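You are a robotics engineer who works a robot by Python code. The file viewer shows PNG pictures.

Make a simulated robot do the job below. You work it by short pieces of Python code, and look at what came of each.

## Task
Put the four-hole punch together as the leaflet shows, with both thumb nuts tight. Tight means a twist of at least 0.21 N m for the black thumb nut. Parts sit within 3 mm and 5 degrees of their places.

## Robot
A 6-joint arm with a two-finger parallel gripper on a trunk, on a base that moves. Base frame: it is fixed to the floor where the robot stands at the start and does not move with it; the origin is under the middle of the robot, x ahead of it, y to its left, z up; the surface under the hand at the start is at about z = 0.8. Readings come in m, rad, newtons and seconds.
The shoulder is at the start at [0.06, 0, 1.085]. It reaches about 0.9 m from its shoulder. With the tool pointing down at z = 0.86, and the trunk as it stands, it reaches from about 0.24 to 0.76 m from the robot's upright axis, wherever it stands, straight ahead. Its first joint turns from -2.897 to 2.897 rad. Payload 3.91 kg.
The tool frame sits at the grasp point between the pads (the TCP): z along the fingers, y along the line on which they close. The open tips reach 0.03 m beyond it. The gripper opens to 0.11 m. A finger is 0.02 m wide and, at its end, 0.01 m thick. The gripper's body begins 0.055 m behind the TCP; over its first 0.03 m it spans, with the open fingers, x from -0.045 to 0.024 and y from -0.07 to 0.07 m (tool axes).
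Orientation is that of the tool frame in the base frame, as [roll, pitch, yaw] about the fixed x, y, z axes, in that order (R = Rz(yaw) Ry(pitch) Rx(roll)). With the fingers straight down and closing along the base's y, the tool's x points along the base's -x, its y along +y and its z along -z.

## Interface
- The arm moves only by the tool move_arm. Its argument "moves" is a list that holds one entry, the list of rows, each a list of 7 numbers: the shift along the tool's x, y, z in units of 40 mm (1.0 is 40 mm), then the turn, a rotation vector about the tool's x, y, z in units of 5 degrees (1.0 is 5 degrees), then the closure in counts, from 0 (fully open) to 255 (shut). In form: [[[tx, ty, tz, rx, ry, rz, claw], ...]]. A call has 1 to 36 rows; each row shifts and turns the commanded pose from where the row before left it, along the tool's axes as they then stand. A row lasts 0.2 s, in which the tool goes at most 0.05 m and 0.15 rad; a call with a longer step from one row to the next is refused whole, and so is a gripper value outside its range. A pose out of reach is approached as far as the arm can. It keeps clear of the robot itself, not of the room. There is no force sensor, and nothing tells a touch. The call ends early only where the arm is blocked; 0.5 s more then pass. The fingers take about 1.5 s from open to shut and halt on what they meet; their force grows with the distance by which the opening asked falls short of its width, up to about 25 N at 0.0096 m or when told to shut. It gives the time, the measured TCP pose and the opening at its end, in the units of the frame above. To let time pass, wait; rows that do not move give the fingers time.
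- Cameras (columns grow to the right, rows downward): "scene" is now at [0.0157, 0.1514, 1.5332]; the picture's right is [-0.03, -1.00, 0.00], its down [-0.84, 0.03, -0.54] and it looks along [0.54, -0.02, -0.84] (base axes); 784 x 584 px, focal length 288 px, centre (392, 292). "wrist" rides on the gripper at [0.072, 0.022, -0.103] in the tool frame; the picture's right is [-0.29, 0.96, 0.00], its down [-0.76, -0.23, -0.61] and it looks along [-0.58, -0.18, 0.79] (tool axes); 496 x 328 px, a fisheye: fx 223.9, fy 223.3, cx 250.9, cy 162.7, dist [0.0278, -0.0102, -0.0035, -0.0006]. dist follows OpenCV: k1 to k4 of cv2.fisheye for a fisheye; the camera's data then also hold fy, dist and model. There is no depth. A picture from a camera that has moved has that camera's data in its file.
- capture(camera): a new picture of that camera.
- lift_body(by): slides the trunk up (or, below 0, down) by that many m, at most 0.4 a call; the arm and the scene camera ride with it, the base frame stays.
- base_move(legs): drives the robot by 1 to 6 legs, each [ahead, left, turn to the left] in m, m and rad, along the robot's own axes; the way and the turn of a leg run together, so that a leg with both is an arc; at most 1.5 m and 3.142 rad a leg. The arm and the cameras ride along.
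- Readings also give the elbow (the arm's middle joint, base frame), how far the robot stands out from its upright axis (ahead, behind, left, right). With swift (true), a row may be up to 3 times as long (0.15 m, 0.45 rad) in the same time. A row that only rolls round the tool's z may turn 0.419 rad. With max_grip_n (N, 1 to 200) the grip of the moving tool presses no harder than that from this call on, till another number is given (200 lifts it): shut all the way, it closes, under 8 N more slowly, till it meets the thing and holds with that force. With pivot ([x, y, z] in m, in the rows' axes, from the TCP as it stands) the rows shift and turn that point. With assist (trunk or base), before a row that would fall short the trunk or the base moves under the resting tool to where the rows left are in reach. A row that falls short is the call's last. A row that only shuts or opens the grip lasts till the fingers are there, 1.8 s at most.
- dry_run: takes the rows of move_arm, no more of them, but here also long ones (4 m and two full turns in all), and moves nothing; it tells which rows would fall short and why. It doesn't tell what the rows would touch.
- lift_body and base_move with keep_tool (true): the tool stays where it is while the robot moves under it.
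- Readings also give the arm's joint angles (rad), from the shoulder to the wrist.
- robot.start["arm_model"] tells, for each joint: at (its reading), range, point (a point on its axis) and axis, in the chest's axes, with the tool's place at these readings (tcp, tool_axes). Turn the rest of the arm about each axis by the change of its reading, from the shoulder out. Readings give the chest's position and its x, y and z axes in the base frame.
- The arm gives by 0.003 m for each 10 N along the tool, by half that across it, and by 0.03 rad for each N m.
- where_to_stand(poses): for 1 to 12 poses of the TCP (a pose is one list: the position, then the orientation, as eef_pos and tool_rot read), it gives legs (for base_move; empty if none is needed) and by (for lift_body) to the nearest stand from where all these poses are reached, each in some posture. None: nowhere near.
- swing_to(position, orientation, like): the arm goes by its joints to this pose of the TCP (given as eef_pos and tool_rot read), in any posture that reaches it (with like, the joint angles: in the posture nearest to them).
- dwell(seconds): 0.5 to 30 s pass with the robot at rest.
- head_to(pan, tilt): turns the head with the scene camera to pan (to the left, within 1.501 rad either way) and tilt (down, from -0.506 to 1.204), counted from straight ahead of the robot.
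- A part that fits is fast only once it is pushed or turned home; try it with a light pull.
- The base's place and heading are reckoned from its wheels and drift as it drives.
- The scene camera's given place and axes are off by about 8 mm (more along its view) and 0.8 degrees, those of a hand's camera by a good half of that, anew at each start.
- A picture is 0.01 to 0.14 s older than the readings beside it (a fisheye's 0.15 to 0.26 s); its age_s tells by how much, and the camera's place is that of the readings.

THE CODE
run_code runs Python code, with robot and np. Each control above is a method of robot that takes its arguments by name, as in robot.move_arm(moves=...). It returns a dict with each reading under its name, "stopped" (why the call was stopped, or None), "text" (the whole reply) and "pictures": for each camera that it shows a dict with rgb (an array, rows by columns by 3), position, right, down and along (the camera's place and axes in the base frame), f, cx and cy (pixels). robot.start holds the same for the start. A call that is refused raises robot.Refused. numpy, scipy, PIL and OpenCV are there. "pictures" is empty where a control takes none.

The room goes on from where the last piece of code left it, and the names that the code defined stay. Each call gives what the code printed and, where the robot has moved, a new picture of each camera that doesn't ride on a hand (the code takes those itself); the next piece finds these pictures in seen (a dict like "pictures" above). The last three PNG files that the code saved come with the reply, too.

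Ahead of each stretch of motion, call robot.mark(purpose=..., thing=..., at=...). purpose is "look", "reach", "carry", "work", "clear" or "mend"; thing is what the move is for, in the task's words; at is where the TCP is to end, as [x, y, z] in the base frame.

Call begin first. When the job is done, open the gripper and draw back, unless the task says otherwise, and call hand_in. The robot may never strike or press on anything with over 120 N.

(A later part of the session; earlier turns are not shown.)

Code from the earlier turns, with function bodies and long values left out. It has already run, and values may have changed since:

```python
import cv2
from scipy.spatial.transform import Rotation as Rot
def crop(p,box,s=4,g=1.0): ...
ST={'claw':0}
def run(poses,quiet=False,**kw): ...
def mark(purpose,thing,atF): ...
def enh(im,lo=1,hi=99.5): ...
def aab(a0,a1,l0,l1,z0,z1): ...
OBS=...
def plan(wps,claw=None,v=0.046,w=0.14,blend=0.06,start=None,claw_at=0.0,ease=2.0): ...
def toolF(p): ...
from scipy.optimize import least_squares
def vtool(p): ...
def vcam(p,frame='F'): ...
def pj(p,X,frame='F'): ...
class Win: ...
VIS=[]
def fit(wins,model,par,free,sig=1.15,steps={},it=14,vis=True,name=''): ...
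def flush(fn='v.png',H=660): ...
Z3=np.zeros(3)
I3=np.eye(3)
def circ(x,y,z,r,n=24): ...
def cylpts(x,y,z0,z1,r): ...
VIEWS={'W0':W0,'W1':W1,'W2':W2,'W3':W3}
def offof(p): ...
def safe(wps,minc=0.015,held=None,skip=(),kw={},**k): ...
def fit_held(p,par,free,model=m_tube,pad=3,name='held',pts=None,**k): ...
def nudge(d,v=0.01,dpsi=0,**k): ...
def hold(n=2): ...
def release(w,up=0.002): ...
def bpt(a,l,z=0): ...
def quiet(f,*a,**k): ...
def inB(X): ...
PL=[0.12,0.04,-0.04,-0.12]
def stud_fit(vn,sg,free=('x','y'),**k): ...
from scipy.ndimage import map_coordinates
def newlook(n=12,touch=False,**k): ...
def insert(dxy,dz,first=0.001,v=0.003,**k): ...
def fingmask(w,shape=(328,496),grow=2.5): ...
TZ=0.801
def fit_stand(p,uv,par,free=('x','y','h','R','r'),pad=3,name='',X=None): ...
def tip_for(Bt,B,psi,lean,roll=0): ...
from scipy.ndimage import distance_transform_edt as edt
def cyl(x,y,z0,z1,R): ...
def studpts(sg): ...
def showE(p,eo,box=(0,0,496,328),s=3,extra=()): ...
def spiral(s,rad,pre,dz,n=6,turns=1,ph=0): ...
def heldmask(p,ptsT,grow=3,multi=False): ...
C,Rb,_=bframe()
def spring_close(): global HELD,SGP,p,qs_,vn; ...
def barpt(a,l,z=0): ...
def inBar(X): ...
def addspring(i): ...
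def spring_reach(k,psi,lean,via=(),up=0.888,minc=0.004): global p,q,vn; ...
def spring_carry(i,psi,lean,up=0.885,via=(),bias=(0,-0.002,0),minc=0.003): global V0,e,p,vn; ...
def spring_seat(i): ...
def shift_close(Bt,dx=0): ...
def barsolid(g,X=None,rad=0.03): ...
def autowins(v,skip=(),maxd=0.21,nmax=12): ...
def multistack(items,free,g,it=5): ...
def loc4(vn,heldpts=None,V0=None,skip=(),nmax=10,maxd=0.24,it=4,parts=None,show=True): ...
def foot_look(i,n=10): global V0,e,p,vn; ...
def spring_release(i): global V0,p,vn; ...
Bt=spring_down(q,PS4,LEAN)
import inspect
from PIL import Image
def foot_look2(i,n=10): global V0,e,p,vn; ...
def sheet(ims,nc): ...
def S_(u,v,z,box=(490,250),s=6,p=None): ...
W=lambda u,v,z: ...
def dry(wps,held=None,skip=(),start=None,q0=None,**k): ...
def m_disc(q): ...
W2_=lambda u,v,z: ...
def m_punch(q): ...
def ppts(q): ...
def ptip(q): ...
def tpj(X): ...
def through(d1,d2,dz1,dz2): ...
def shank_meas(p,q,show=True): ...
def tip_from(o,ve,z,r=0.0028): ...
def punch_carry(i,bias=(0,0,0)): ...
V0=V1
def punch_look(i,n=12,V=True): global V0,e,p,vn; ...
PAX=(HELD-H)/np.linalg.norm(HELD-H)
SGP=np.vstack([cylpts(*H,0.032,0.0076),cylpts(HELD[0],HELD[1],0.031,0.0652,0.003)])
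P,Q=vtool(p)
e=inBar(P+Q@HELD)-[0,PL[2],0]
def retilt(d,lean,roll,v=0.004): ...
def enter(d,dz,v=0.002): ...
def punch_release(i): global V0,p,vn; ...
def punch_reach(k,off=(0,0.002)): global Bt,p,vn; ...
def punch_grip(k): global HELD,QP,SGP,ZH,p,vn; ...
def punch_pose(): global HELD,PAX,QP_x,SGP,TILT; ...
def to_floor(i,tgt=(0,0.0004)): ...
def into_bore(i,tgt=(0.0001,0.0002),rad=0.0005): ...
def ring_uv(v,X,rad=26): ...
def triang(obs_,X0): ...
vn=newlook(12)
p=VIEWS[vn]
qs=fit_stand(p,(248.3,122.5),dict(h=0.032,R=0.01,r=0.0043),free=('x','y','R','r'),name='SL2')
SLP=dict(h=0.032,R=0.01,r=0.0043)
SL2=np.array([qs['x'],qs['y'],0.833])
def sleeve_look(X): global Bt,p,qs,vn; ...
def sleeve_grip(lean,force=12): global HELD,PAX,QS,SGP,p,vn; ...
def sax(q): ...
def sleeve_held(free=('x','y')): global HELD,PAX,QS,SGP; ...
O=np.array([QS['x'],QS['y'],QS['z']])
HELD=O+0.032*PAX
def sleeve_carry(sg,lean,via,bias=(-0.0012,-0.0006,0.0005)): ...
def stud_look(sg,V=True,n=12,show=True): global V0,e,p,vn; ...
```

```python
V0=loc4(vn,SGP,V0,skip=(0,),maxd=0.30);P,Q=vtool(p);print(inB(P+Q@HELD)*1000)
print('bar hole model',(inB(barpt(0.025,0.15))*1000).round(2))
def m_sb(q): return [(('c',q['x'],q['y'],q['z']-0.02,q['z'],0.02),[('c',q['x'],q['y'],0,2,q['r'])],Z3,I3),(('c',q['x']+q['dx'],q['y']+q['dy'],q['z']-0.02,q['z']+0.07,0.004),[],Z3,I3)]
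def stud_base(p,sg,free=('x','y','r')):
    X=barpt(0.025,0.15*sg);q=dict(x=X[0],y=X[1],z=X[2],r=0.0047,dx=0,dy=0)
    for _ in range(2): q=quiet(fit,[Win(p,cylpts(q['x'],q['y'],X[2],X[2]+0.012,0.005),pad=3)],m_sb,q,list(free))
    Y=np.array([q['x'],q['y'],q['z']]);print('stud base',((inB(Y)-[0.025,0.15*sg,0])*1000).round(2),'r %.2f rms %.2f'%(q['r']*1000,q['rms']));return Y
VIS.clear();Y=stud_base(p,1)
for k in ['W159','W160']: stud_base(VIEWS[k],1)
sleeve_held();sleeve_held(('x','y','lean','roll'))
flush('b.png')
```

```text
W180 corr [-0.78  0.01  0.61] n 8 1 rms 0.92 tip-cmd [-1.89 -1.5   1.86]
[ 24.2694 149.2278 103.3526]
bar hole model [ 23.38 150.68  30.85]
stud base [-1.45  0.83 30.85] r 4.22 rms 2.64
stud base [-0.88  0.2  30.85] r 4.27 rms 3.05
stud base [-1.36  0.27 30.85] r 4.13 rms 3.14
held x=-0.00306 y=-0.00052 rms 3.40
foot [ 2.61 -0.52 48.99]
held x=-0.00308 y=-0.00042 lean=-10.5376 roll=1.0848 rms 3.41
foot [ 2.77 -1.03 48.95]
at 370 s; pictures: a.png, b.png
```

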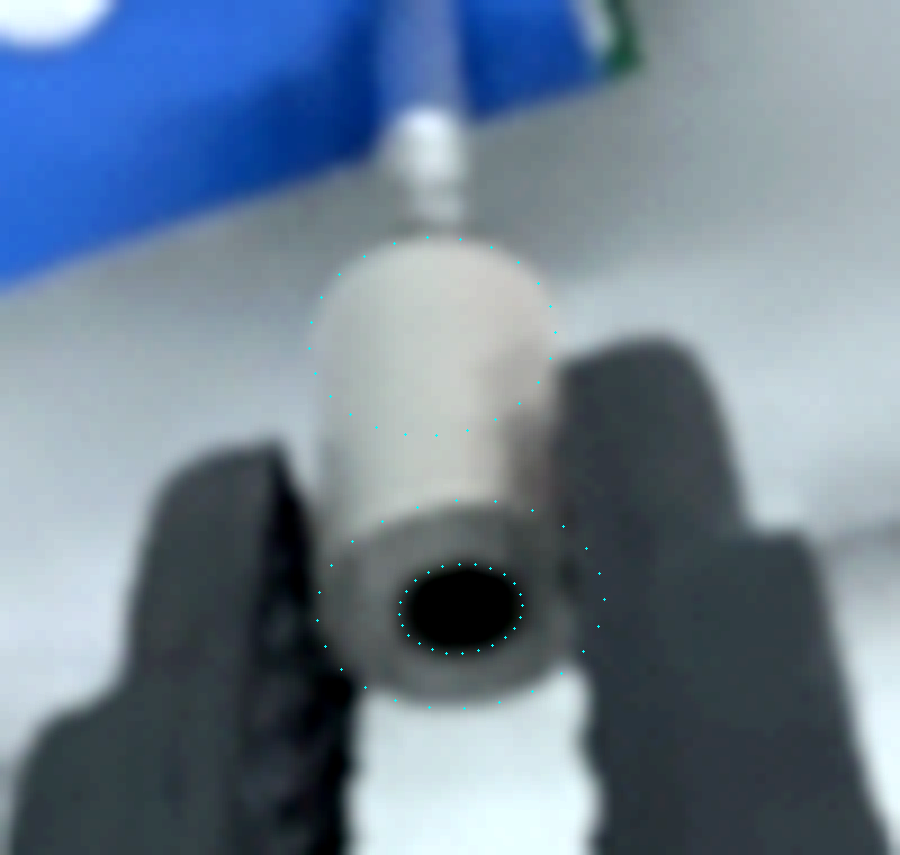

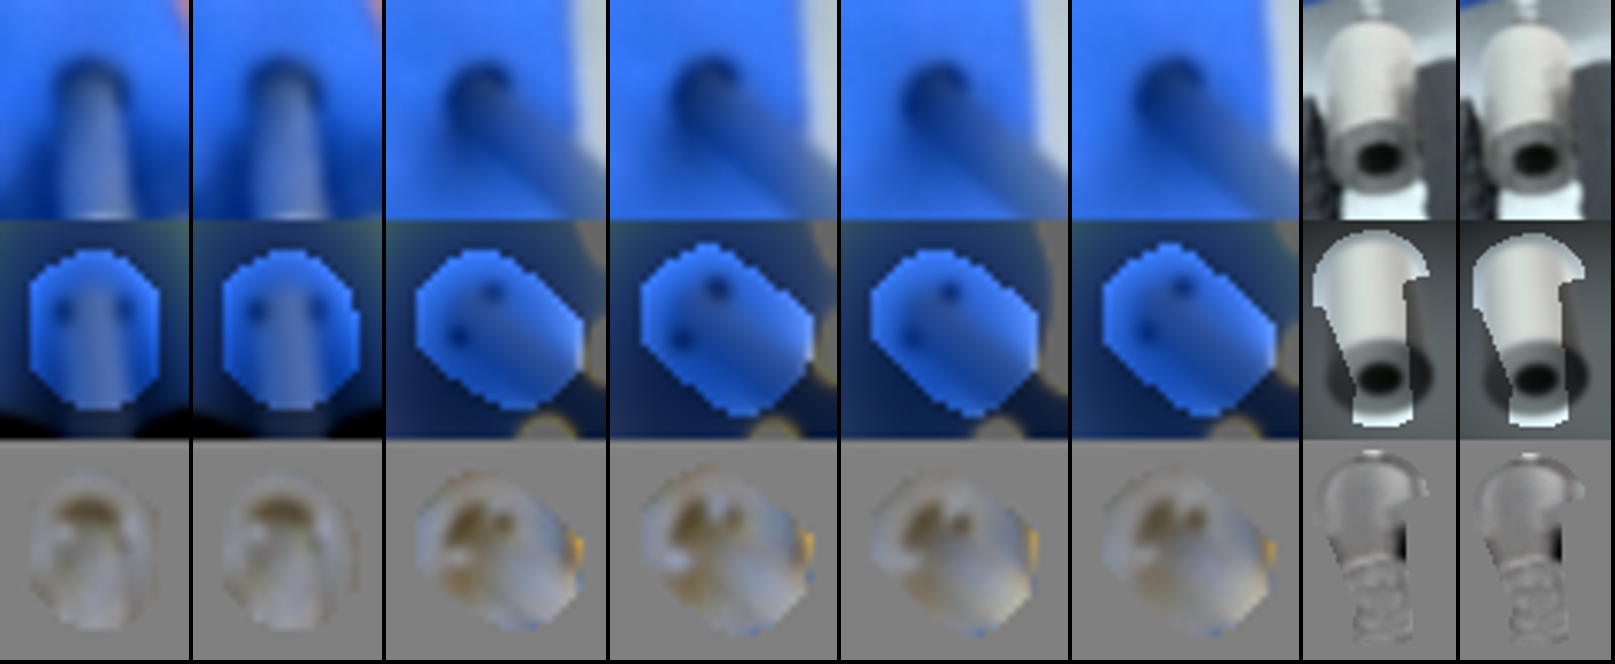

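```python
QS.update(x=-0.00307,y=-0.0005,lean=-10.3,roll=0.4);O=np.array([QS['x'],QS['y'],QS['z']]);PAX=sax(QS)[:,2];HELD=O+0.032*PAX
STUD={sg:inB(barpt(0.025,0.15*sg))*[1,1,0]+[0,0,0.094] for sg in(1,-1)};print(STUD)
def stud_look(sg,V=True,n=12):
    global vn,p,V0,e
    vn=newlook(n);p=VIEWS[vn]
    V0=loc4(vn,SGP,V0 if V else None,skip=(0 if sg>0 else 3,),maxd=0.30);P,Q=vtool(p);e=inB(P+Q@HELD)-STUD[sg];print('foot-stud',(e*1000).round(2),'tilt',np.degrees((Q@PAX)[:2]).round(2))
    a,l,zt=STUD[sg]
    showE(p,[],(200,50,300,165),9,[circ(*bpt(a,l,z),0.004) for z in(0.031,0.0736)]+[circ(*bpt(a,l,zt),0.0032),circ(*(P+Q@HELD),0.01),circ(*(P+Q@(HELD-0.032*PAX)),0.0043)]).save('a.png')
P,Q=vtool(p);e=inB(P+Q@HELD)-STUD[1];print(e*1000)
nudge(Rb@[-e[0]-0.0002,-e[1]-0.0004,0.0038-e[2]],v=0.004,quiet=True);run(hold(1),quiet=True);stud_look(1)
```

```text
{1: array([0.0234, 0.1507, 0.094 ]), -1: array([ 0.0241, -0.1493,  0.094 ])}
[ 0.832  -1.3959  9.3537]
W181 corr [-1.07 -0.33  0.87] n 8 1 rms 1.03 tip-cmd [-0.99 -1.81  3.36]
foot-stud [ 0.7  -0.76  5.3 ] tilt [-0.27 -0.13]
at 371 s; pictures: scene, a.png
```

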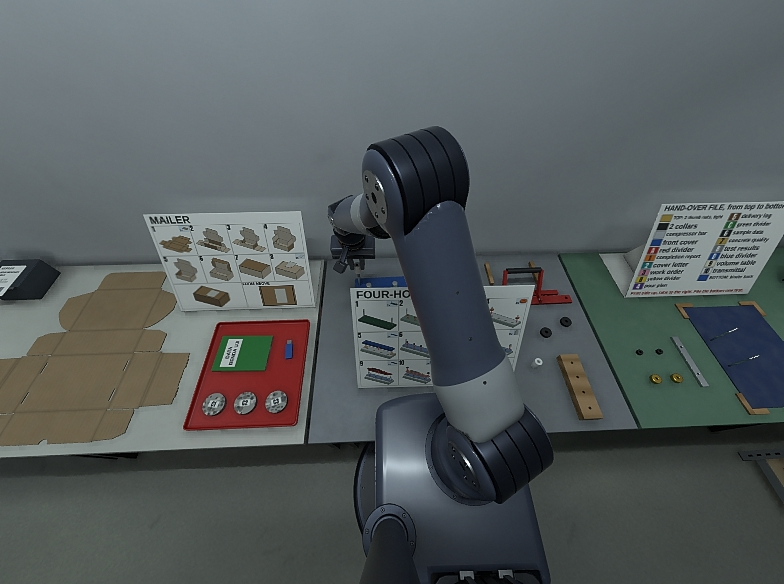

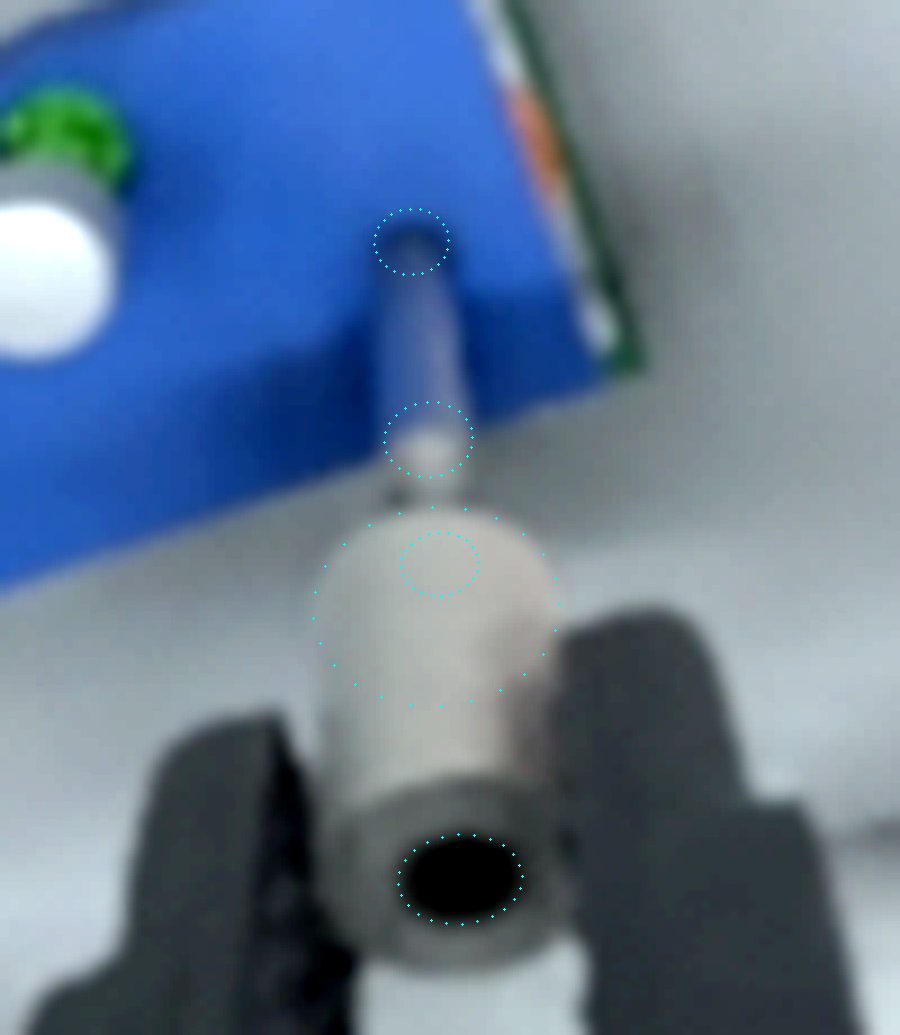

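```python
def barlines(): return [barpt(a_,l_) for a_ in np.linspace(-0.0108,0.04815,14) for l_ in(-0.164,0.164)]+[barpt(a_,l_) for a_ in(-0.0108,0.04815) for l_ in np.linspace(-0.164,0.164,60)]
ims=[]
for k in ['W180','W181']:
    v=VIEWS[k];V=loc4(k,SGP,v['V'],skip=(0,),maxd=0.30,it=10);P,Q=vtool(v);print(inB(P+Q@HELD)-STUD[1],np.degrees(Q[:2,2]))
    ims.append(showE(v,[],(180,20,290,130),6.5,barlines()+[circ(*bpt(*STUD[1][:2],0.031),0.0046)]))
sheet(ims,2).save('a.png')
```

```text
W180 corr [-0.8   0.02  0.7 ] n 8 1 rms 0.93 tip-cmd [-1.92 -1.49  1.94]
[ 0.0008 -0.0014  0.0094] [9.9347 0.3137]
W181 corr [-0.85 -1.19 -0.17] n 8 1 rms 1.00 tip-cmd [-0.78 -2.67  2.32]
[ 0.0009 -0.0016  0.0043] [9.9797 0.2641]
at 371 s; pictures: a.png
```

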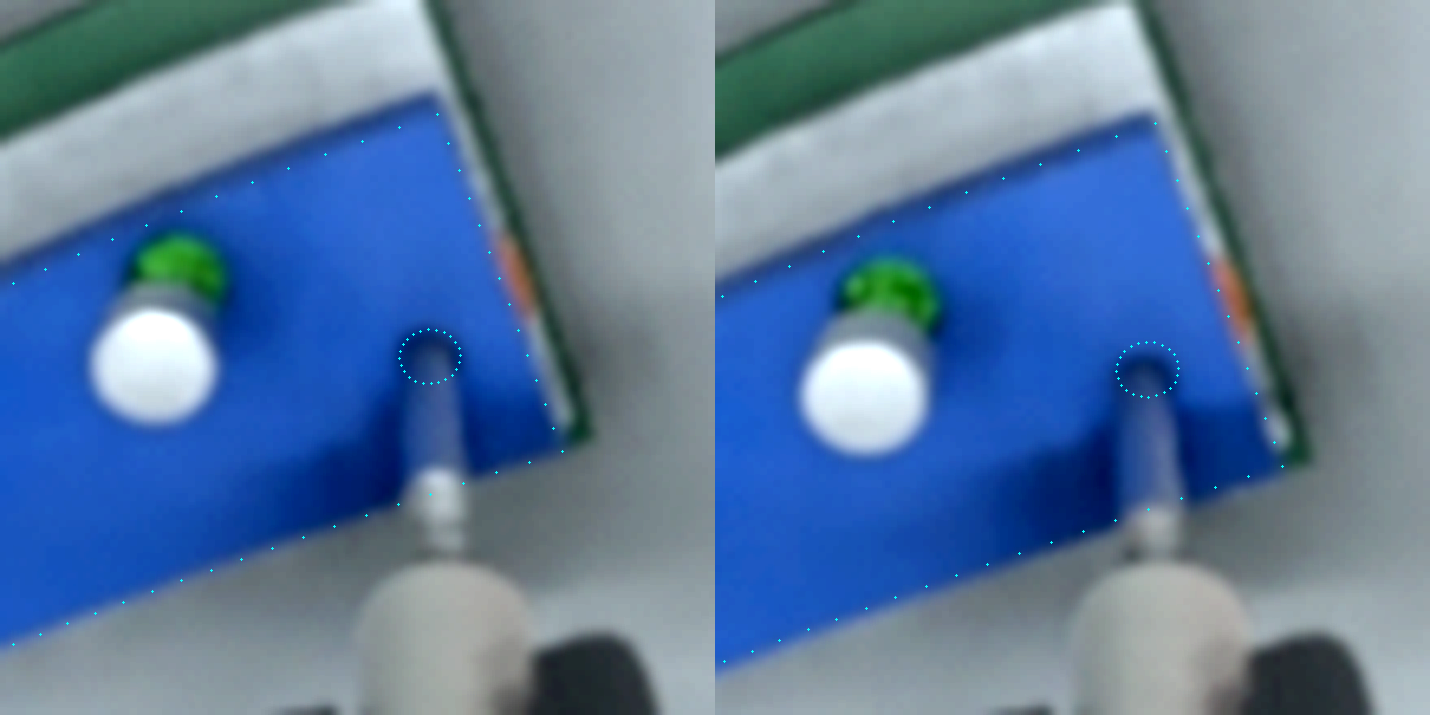

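```python
def blue_align(v,heldpts=None,parts=None,it=3,show=False,maxd=0.34,extra=()):
    P0,Q=vtool(v)
    if parts is not None: heldmask(v,parts,4,True)
    elif heldpts is not None: heldmask(v,heldpts,4)
    ok=edt(fingmask(v['w'])&v.get('hm',True))>6
    im=v.get('rgbf',v['rgb'].astype(float));g=(im[...,2]-im[...,0])/(im[...,2]+im[...,0]+8)
    o=inBar(vcam(v)[0]);f,b,H,Lh=0.0108,0.04815,0.0177,0.164
    E=[]
    for l_ in np.arange(-0.158,0.159,0.004):
        if min(abs(l_-t) for t in PL)>0.02 or o[0]<-0.03: E.append(((-f,l_,-H if o[0]<-f else 0),(-1,0,0),(0,1,0)))
        E.append(((b,l_,-H if o[0]>b else 0),(1,0,0),(0,1,0)))
    for sg in(1,-1):
        for a_ in np.arange(-0.007,0.045,0.002): E.append(((a_,sg*Lh,-H if sg*o[1]>Lh else 0),(0,sg,0),(1,0,0)))
    X=np.array([barpt(*e_[0]) for e_ in E]);N=np.array([Rb@np.array(e_[1],float) for e_ in E]);T=np.array([Rb@np.array(e_[2],float) for e_ in E])
    occ=np.zeros((328,496),np.uint8)
    for Z in [studpts(1),studpts(-1)]+[cyl(*barpt(0,l_)[:2],0.85,0.884,0.008) for l_ in PL]+list(extra): cv2.fillConvexPoly(occ,cv2.convexHull(np.round(pj(v,Z)).astype(np.int32)),1)
    ok&=edt(occ==0)>5;yy,xx=np.mgrid[:328,:496];ok&=np.hypot(xx-250.9,yy-162.7)<232
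    d=np.zeros(3);ts=np.arange(-5,5.01,0.25)
    for k in range(it):
        v['tool']=(P0+d,Q);u=pj(v,X);t=pj(v,X+T*0.001)-u;t/=np.linalg.norm(t,axis=1)[:,None];n=np.c_[t[:,1],-t[:,0]];n*=np.sign(((pj(v,X+N*0.001)-u)*n).sum(1))[:,None]
        m=(u[:,0]>8)&(u[:,0]<488)&(u[:,1]>8)&(u[:,1]<320)&(np.linalg.norm(X-vcam(v)[0],axis=1)<maxd);m[m]=ok[u[m,1].round().astype(int),u[m,0].round().astype(int)]
        S=u[m,None]+ts[None,:,None]*n[m,None];pr=map_coordinates(g,[S[...,1],S[...,0]],order=1);w=np.clip(-np.gradient(pr,axis=1),0,None)**2;off=(w*ts).sum(1)/(w.sum(1)+1e-12);good=(pr[:,0]-pr[:,-1])>0.15
        J=np.stack([((pj(v,X-np.eye(3)[j]*0.001)-u)*n).sum(1) for j in range(3)],1)[m][good];y=off[good]
        r=least_squares(lambda x:np.r_[J@x-y,0.25*(x+d*1000)*[0.3,0.3,1]],np.zeros(3),loss='soft_l1',f_scale=0.3);d=d+r.x*0.001
    v['tool']=(P0+d,Q)
    if show: print('blue align',(d*1000).round(2),'n',good.sum(),'rms %.2f'%np.sqrt(np.mean(r.fun**2)))
    return np.r_[v['tool'][0]-toolF(v)[0],0,0,0]
def loc5(vn,heldpts=None,skip=(),parts=None,maxd=0.30,extra=(),V0=np.array([-0.0008,0,-0.001])):
    v=VIEWS[vn];P,Q=toolF(v);v['tool']=(P+V0[:3],Q);V=blue_align(v,heldpts,parts,extra=extra);W=loc4(vn,heldpts,V,skip=skip,maxd=maxd,parts=parts,it=5);print('  fine-coarse',((W-V)[:3]*1000).round(2));return W
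ims=[]
for k in ['W180','W181']:
    v=VIEWS[k];V0=loc5(k,SGP,skip=(0,));P,Q=vtool(v);print((inB(P+Q@HELD)-STUD[1])*1000)
    ims.append(showE(v,[],(180,20,290,130),6.5,barlines()+[circ(*bpt(*STUD[1][:2],0.031),0.0046)]))
sheet(ims,2).save('a.png')
```

```text
W180 corr [-2.26  0.45  8.71] n 9 2 rms 1.13 tip-cmd [-3.38 -1.06  9.96]
  fine-coarse [ 2.41  0.01 -0.15]
[-0.6315 -0.8868 17.4556]
W181 corr [-3.91 -0.19  6.84] n 8 2 rms 1.13 tip-cmd [-3.84 -1.67  9.32]
  fine-coarse [ 2.43 -0.4  -0.74]
[-2.1397 -0.4887 11.2689]
at 371 s; pictures: a.png
```

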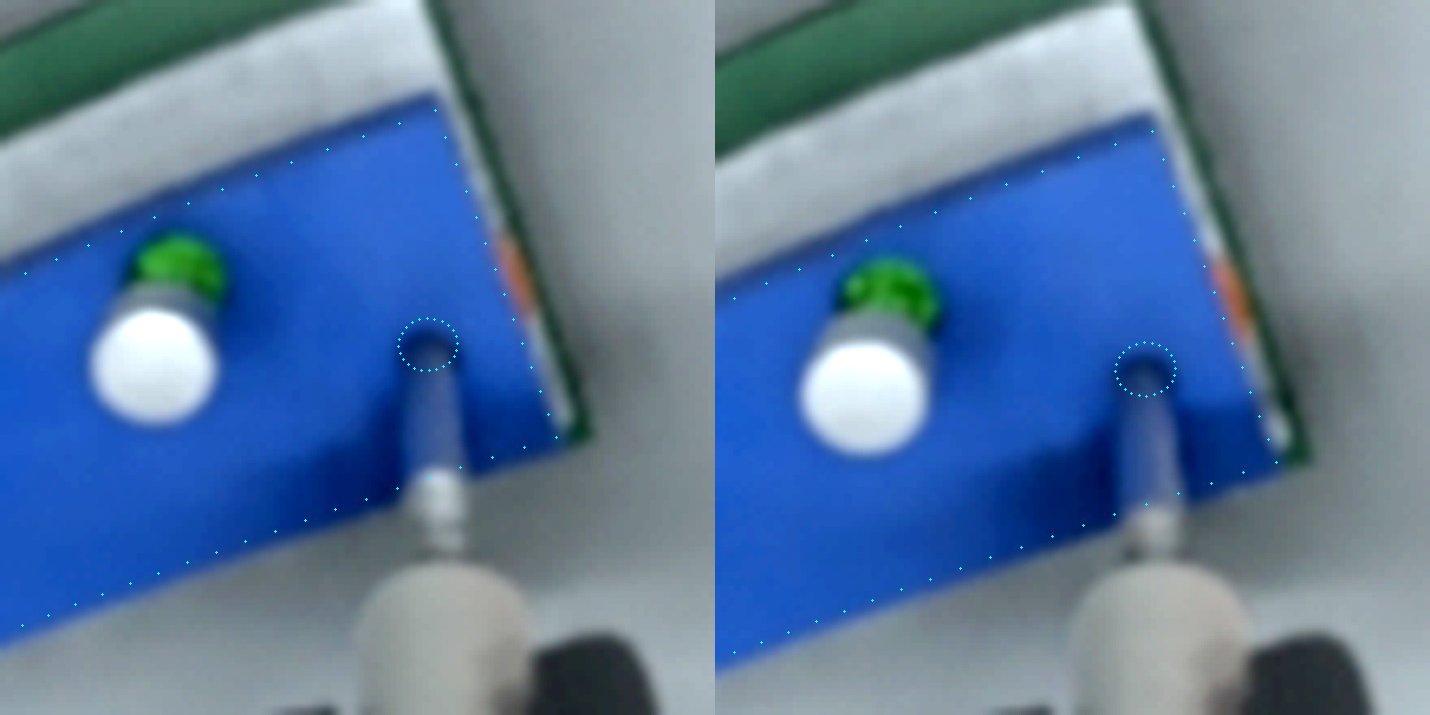

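```python
src=inspect.getsource(blue_align).replace("g=(im[...,2]-im[...,0])/(im[...,2]+im[...,0]+8)","g=(im[...,2]-im[...,0]);g=g/np.percentile(g,98)").replace("[0.3,0.3,1]","[0.3,0.3,6]").replace("(pr[:,0]-pr[:,-1])>0.15","(pr[:,0]-pr[:,-1])>0.2")
import linecache
def redef(src,name):
    fn='<redef_%s_%d>'%(name,len(linecache.cache));linecache.cache[fn]=(len(src),None,src.splitlines(True),fn);exec(compile(src,fn,'exec'),globals())
redef(src,'blue_align')
ims=[]
for k in ['W180','W181']:
    v=VIEWS[k];V0=loc5(k,SGP,skip=(0,));P,Q=vtool(v);print((inB(P+Q@HELD)-STUD[1])*1000)
    ims.append(showE(v,[],(180,20,290,130),6.5,barlines()+[circ(*bpt(*STUD[1][:2],0.031),0.0046)]))
sheet(ims,2).save('a.png')
```

```text
W180 corr [-2.85  0.61 10.64] n 9 2 rms 1.36 tip-cmd [-3.96 -0.91 11.88]
  fine-coarse [2.94 0.23 0.28]
[-1.2057 -0.7099 19.3778]
W181 corr [-4.47  0.27  7.99] n 8 2 rms 1.52 tip-cmd [-4.4  -1.21 10.47]
  fine-coarse [ 3.27  0.12 -1.43]
[-2.6793 -0.0045 12.4174]
at 371 s; pictures: a.png
```

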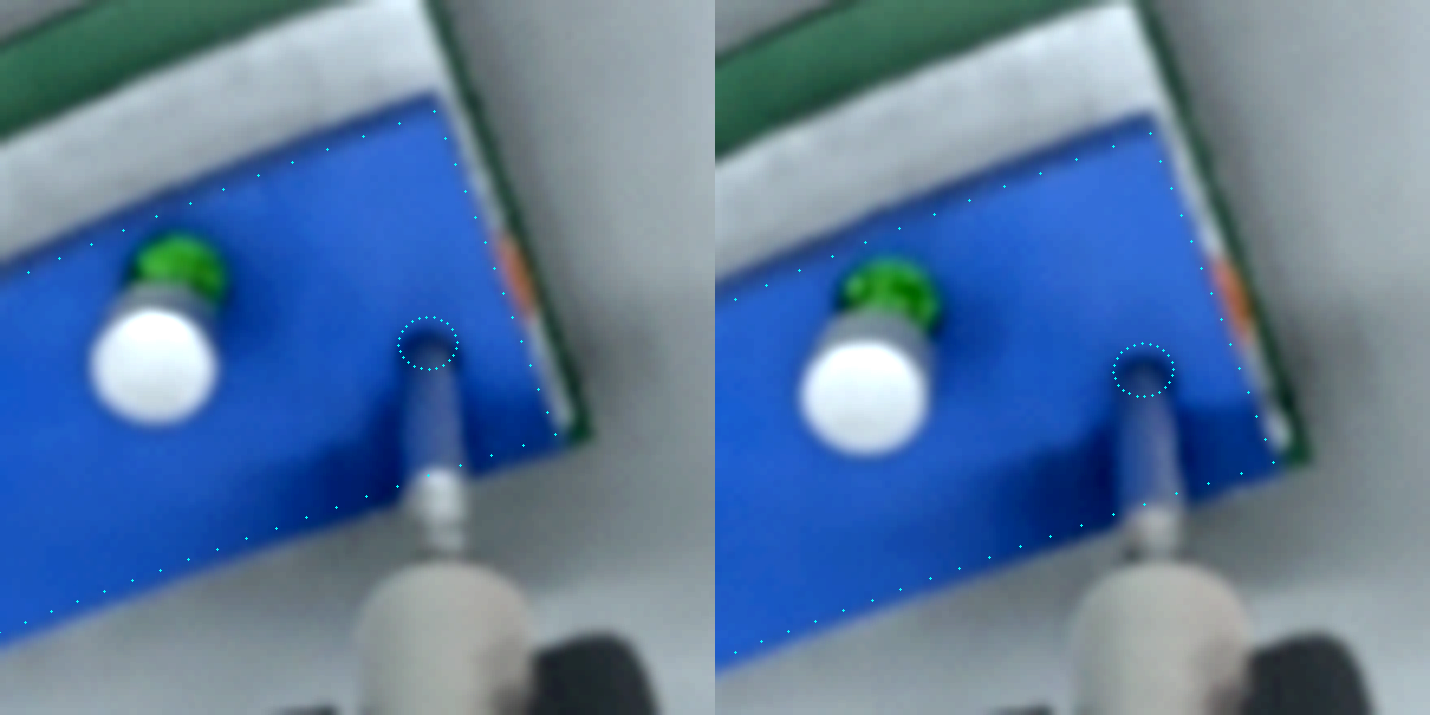

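```python
src=inspect.getsource(blue_align).replace("(-f,l_,-H if o[0]<-f else 0)","(-f-0.001,l_,0)").replace("r=least_squares(lambda x:np.r_[J@x-y,0.25*(x+d*1000)*[0.3,0.3,6]],np.zeros(3),loss='soft_l1',f_scale=0.3);d=d+r.x*0.001","r=least_squares(lambda x:np.r_[J[:,:2]@x-y,0.07*(x+d[:2]*1000)],np.zeros(2),loss='soft_l1',f_scale=0.4);d[:2]+=r.x*0.001")
redef(src,'blue_align')
ims=[]
for k in ['W180','W181']:
    v=VIEWS[k];V0=loc5(k,SGP,skip=(0,));P,Q=vtool(v);print((inB(P+Q@HELD)-STUD[1])*1000)
    ims.append(showE(v,[],(180,20,290,130),6.5,barlines()+[circ(*bpt(*STUD[1][:2],0.031),0.0046)]))
sheet(ims,2).save('a.png')
```

```text
W180 corr [ 1.16  0.04 -1.69] n 8 1 rms 0.91 tip-cmd [ 0.05 -1.48 -0.44]
  fine-coarse [ 0.49 -0.07 -0.69]
[ 2.7722 -1.454   7.0561]
W181 corr [-0.85 -0.13 -0.88] n 8 2 rms 1.04 tip-cmd [-0.78 -1.61  1.6 ]
  fine-coarse [0.42 0.01 0.12]
[ 0.9211 -0.5675  3.5468]
at 371 s; pictures: a.png
```

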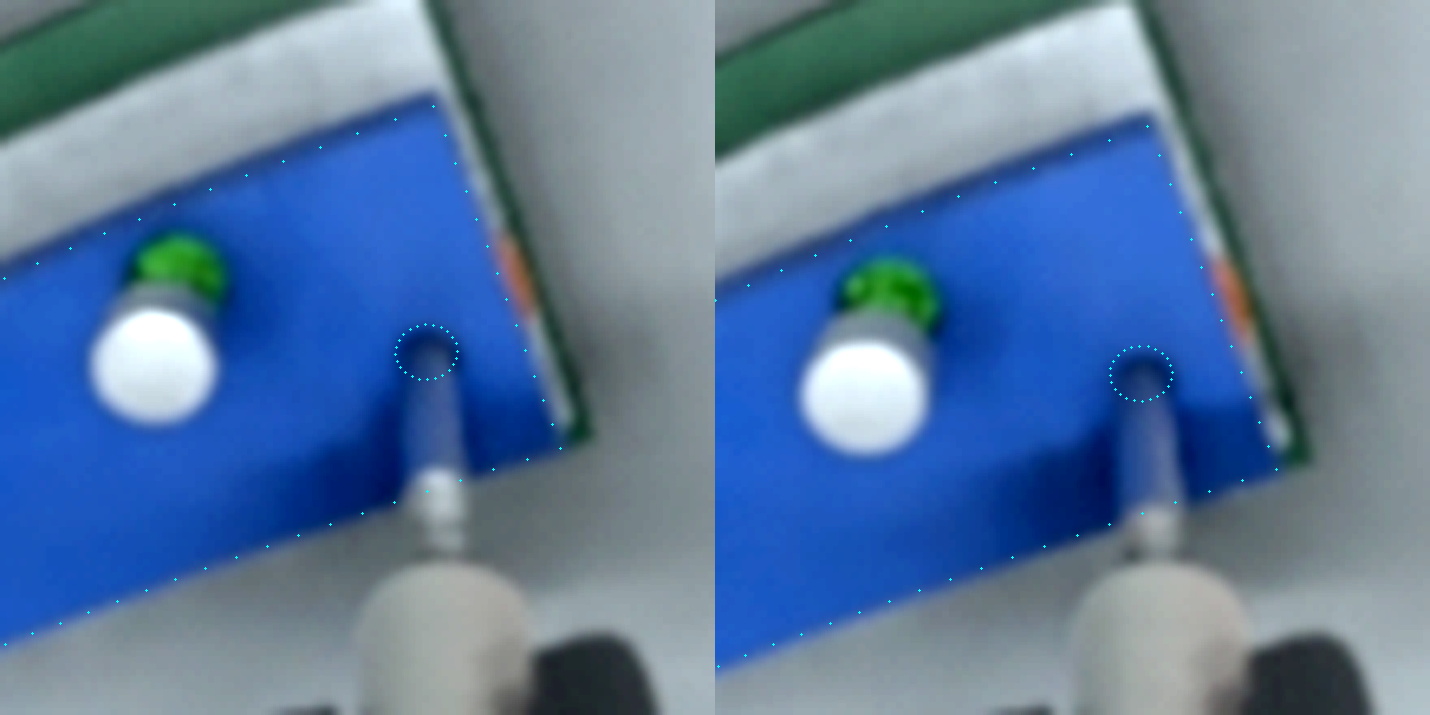

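```python
def stud_look(sg,n=12):
    global vn,p,V0,e
    vn=newlook(n);p=VIEWS[vn]
    V0=loc5(vn,SGP,skip=(0 if sg>0 else 3,));P,Q=vtool(p);e=inB(P+Q@HELD)-STUD[sg];print('foot-stud',(e*1000).round(2),'tilt',np.degrees((Q@PAX)[:2]).round(2),'reading z off %.2f'%((toolF(p)[0]-ST['p'])[2]*1000))
    a,l,zt=STUD[sg]
    showE(p,[],(200,50,300,165),9,barlines()+[circ(*bpt(a,l,z),0.004) for z in(0.031,0.0736)]+[circ(*(P+Q@HELD),0.01),circ(*(P+Q@(HELD-0.032*PAX)),0.0043)]).save('a.png')
enter((0.0002,0.0008),0.0082);stud_look(1)
```

```text
W182 corr [ 0.13  0.72 -2.25] n 8 2 rms 1.05 tip-cmd [-1.29 -1.53  3.91]
  fine-coarse [ 0.73 -0.27 -1.25]
foot-stud [ 0.63  0.32 -2.35] tilt [-0.23 -0.17] reading z off 6.15
at 373 s; pictures: scene, a.png
```

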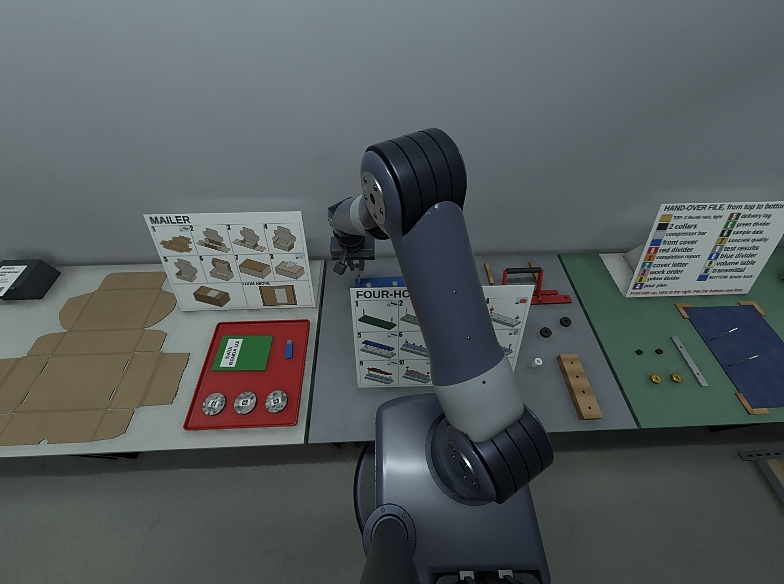

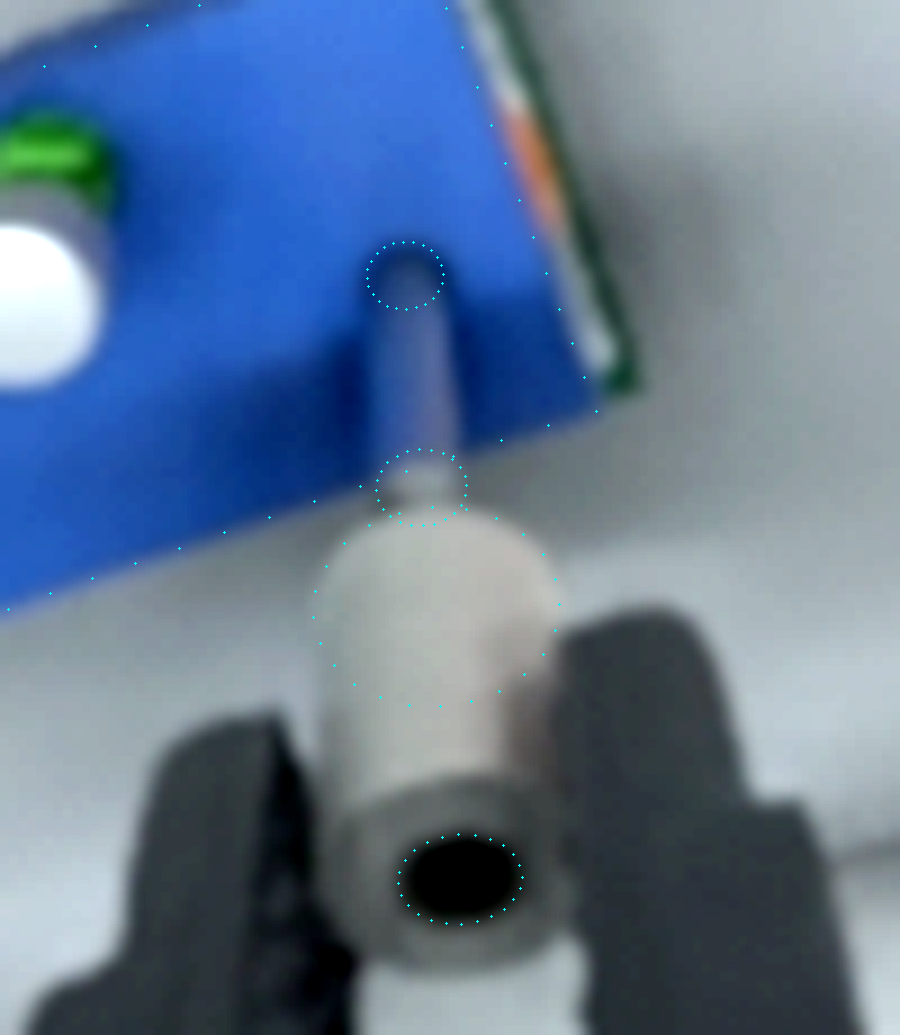

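```python
mark('mend','white sleeve',bpt(0.025,0.15,0.14))
s=ST['s'].copy();s[:3]+=Rb@[0.0009,-0.0005,0.0042];po=plan([s],ease=0)[0]
po2,s2=spiral(s,0.0007,0.0035,0.001,turns=1.34);r=run(po+po+po2,quiet=True);ST['s']=s2;stud_look(1)
```

```text
W183 corr [-0.62 -0.74 -1.49] n 8 2 rms 1.09 tip-cmd [-1.68 -1.46  2.62]
  fine-coarse [ 0.37 -0.11 -0.49]
foot-stud [ 1.2  -0.05 -3.93] tilt [-0.05 -0.07] reading z off 4.09
at 376 s; pictures: scene, a.png
```

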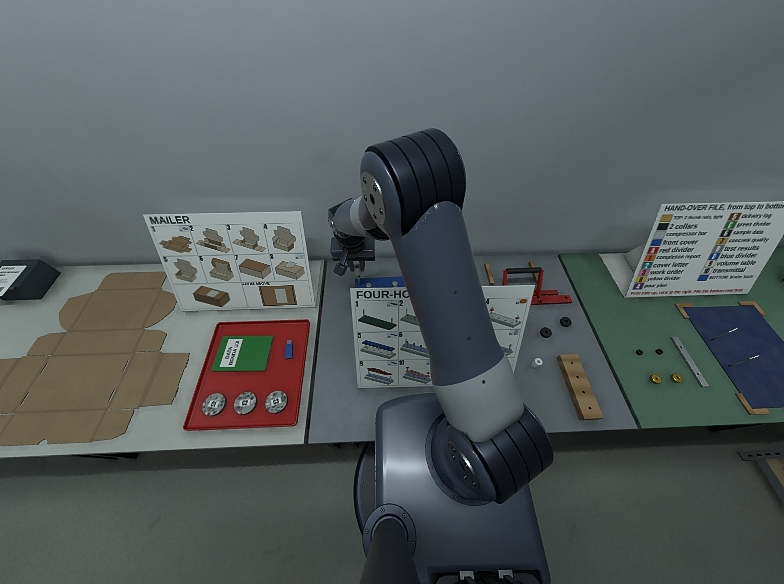

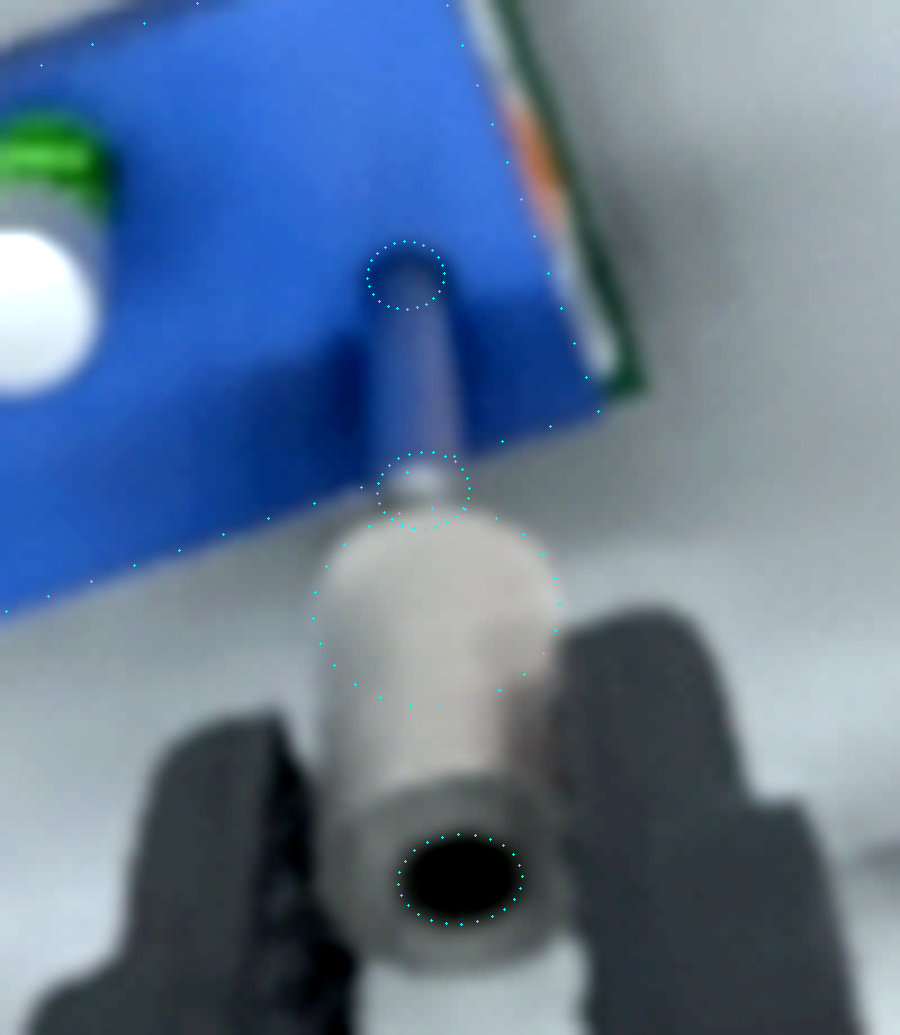

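```python
mark('carry','white sleeve',bpt(0.025,0.15,0.08))
insert([0,0],0.004,first=0.001,v=0.002);stud_look(1)
```

```text
W184 corr [0.36 0.49 0.25] n 10 2 rms 1.00 tip-cmd [-1.52 -1.56  0.88]
  fine-coarse [-0.57 -0.18  1.25]
foot-stud [ 1.31 -0.19 -9.67] tilt [-0.18 -0.16] reading z off 0.62
at 377 s; pictures: scene, a.png
```

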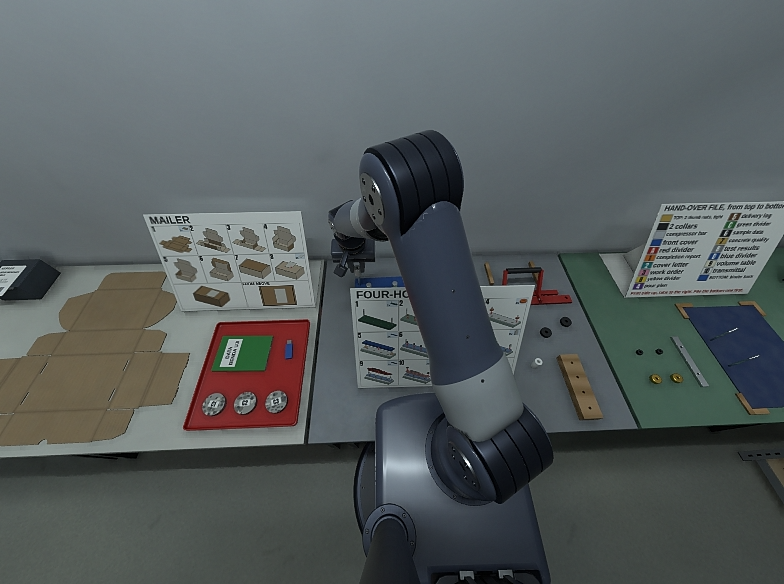

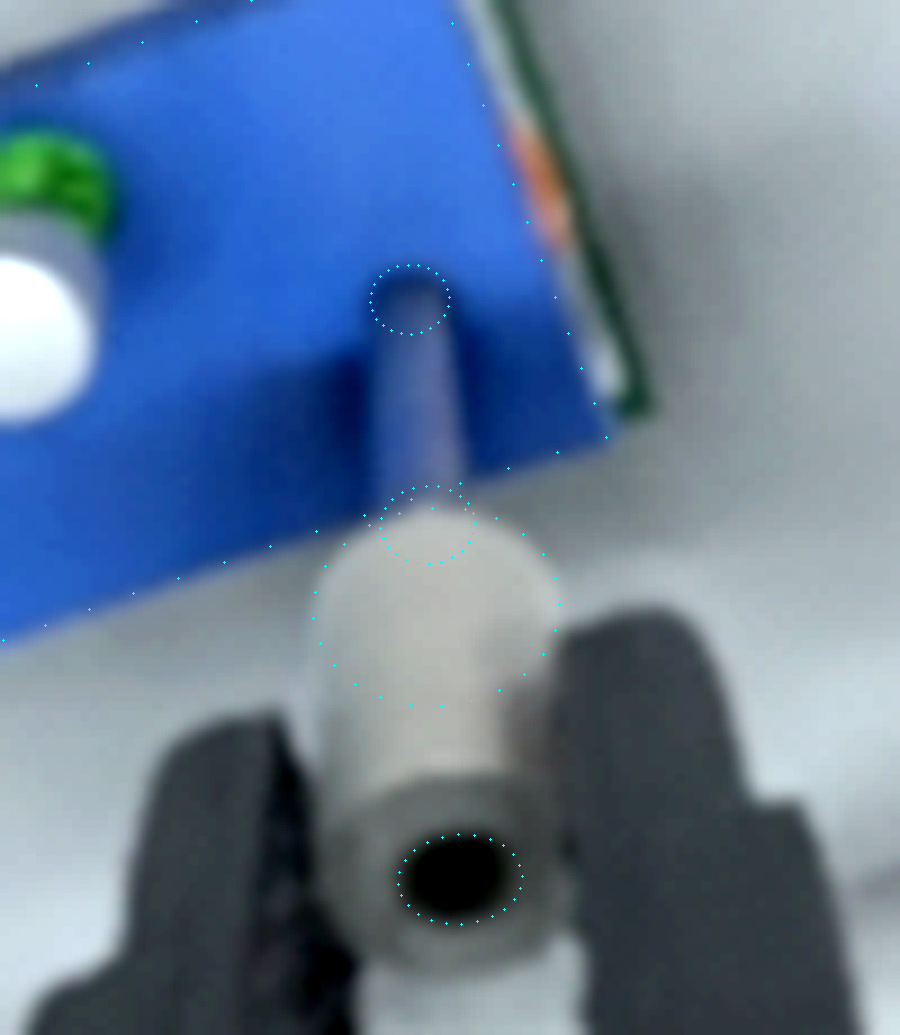

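```python
def shoulder(sg,d=(0,0),rad=0.0008):
    s=ST['s'].copy();s[:3]+=Rb@[d[0],d[1],-0.0185-e[2]];po=plan([s],v=0.004,ease=0)[0]
    po2,s2=spiral(s,rad,0.004,0.0025,turns=1.34);r=run(po+po2,quiet=True);ST['s']=s2;stud_look(sg)
shoulder(1,(-0.0005,0.0001))
```

```text
W185 corr [-1.58  0.44 -0.92] n 10 2 rms 1.12 tip-cmd [-0.92 -1.46  2.12]
  fine-coarse [ 0.2  -0.12  0.08]
foot-stud [  1.4   -0.07 -23.76] tilt [-0.23 -0.3 ] reading z off 3.03
at 380 s; pictures: scene, a.png
```

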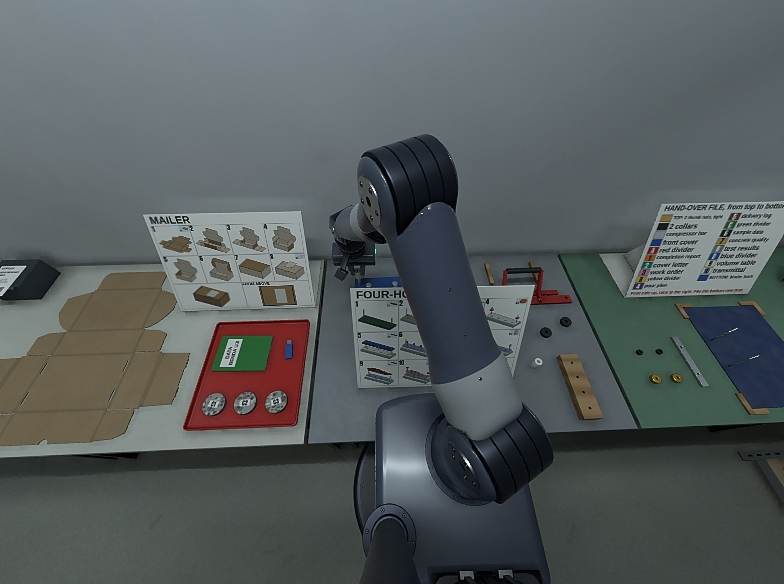

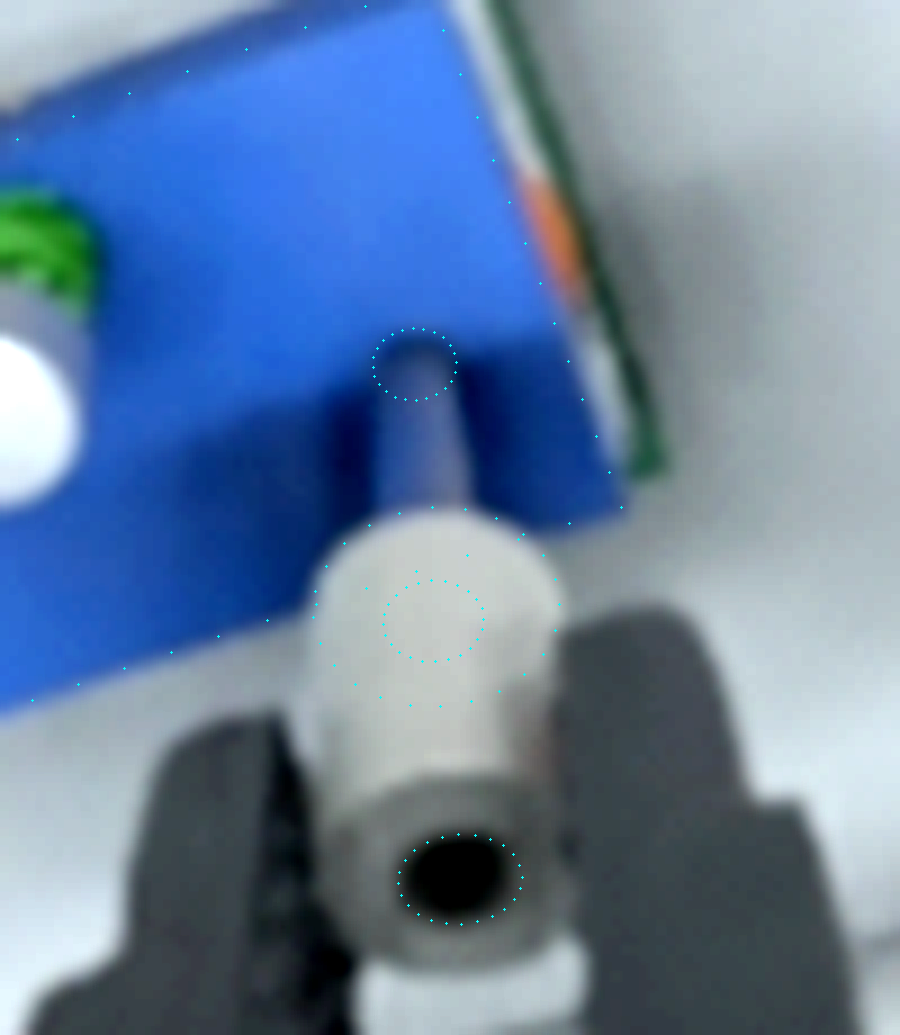

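```python
insert([0,0],0.004,first=0.001,v=0.002);stud_look(1)
if e[2]<-0.0262:
    insert((Rb@[-0.0004,0,0])[:2],e[2]+0.0615,first=0.002,v=0.007);stud_look(1)
```

```text
W186 corr [-1.76  1.35 -2.95] n 10 2 rms 1.15 tip-cmd [-0.88 -1.41  0.68]
  fine-coarse [ 0.94 -0.12 -1.95]
foot-stud [  1.43   0.02 -29.2 ] tilt [-0.26 -0.18] reading z off 3.63
W187 corr [ 0.15  0.14 -0.56] n 10 2 rms 1.37 tip-cmd [-0.37 -2.43  1.48]
  fine-coarse [-0.84 -0.39  0.44]
foot-stud [  1.52  -1.   -60.7 ] tilt [-0.19 -0.13] reading z off 2.03
at 382 s; pictures: scene, a.png
```

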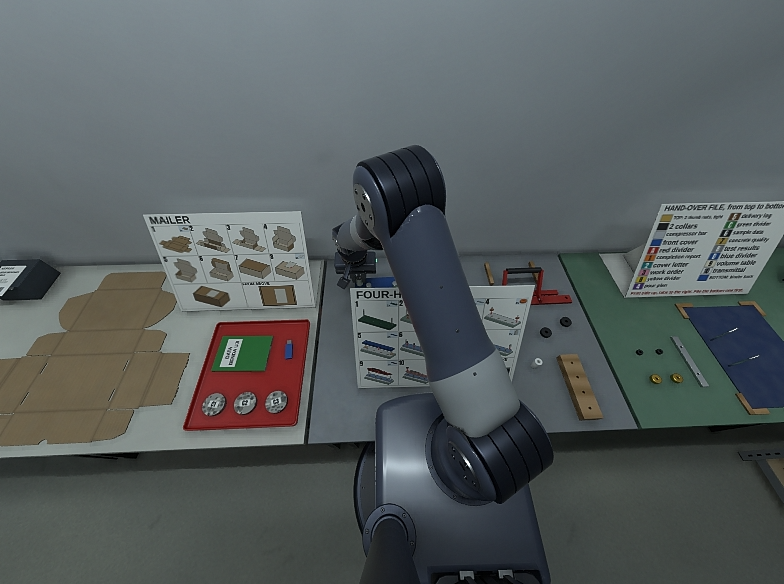

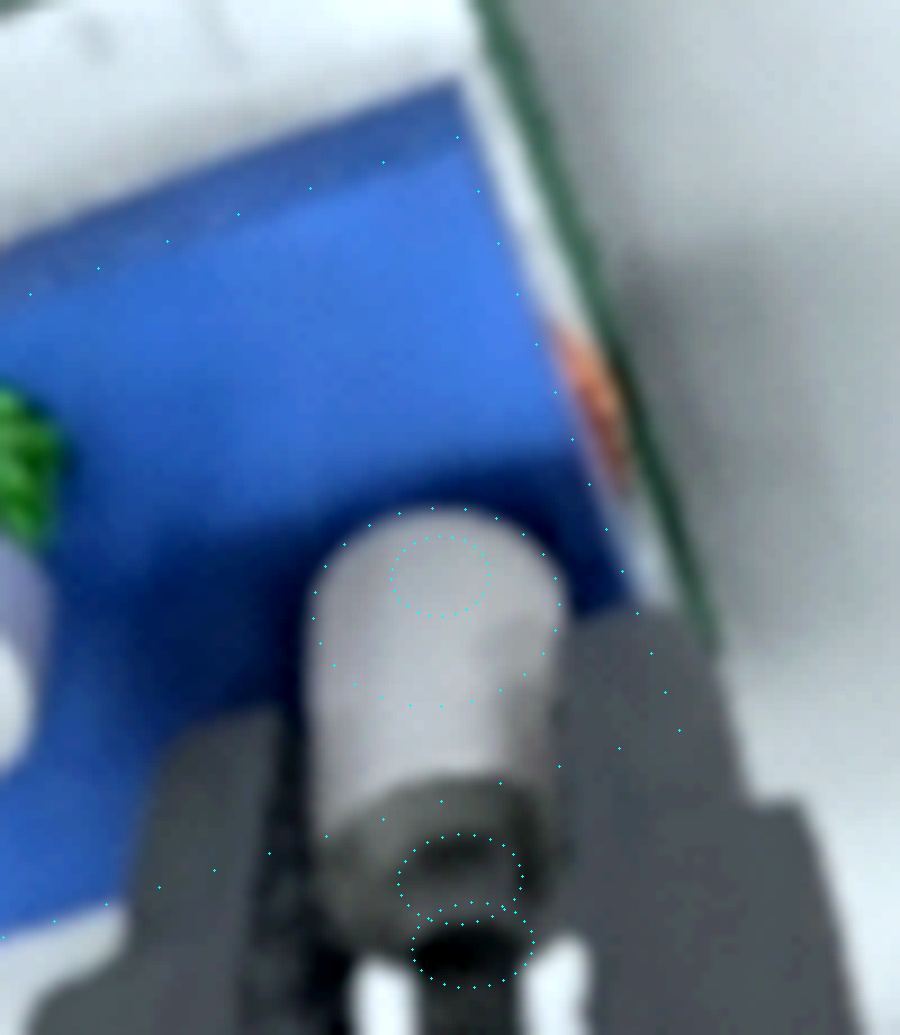

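```python
def sleeve_release(sg):
    global vn,p,V0
    insert([0,0],max(e[2]+0.063,0.0005),first=0.001,v=0.003)
    mark('clear','white sleeve',bpt(0.025,0.15*sg,0.15))
    r=release(0.030,up=0);run(hold(1),quiet=True)
    X=bpt(*STUD[sg][:2],0.031);OBS['slv%d'%sg]=aab(X[0]-0.01,X[0]+0.01,X[1]-0.01,X[1]+0.01,X[2],X[2]+0.032)
    vn=newlook(10);p=VIEWS[vn];V0=loc5(vn,SGP,skip=(0 if sg>0 else 3,))
    showE(p,[],(200,70,300,185),9,barlines()+[circ(*X,0.01),circ(X[0],X[1],X[2]+0.032,0.01)]).save('b.png')
sleeve_release(1)
```

```text
W188 corr [-1.57  0.41 -1.03] n 10 2 rms 1.17 tip-cmd [-2.15 -1.34  0.48]
  fine-coarse [-1.15 -0.52 -0.03]
at 384 s; pictures: scene, b.png
```

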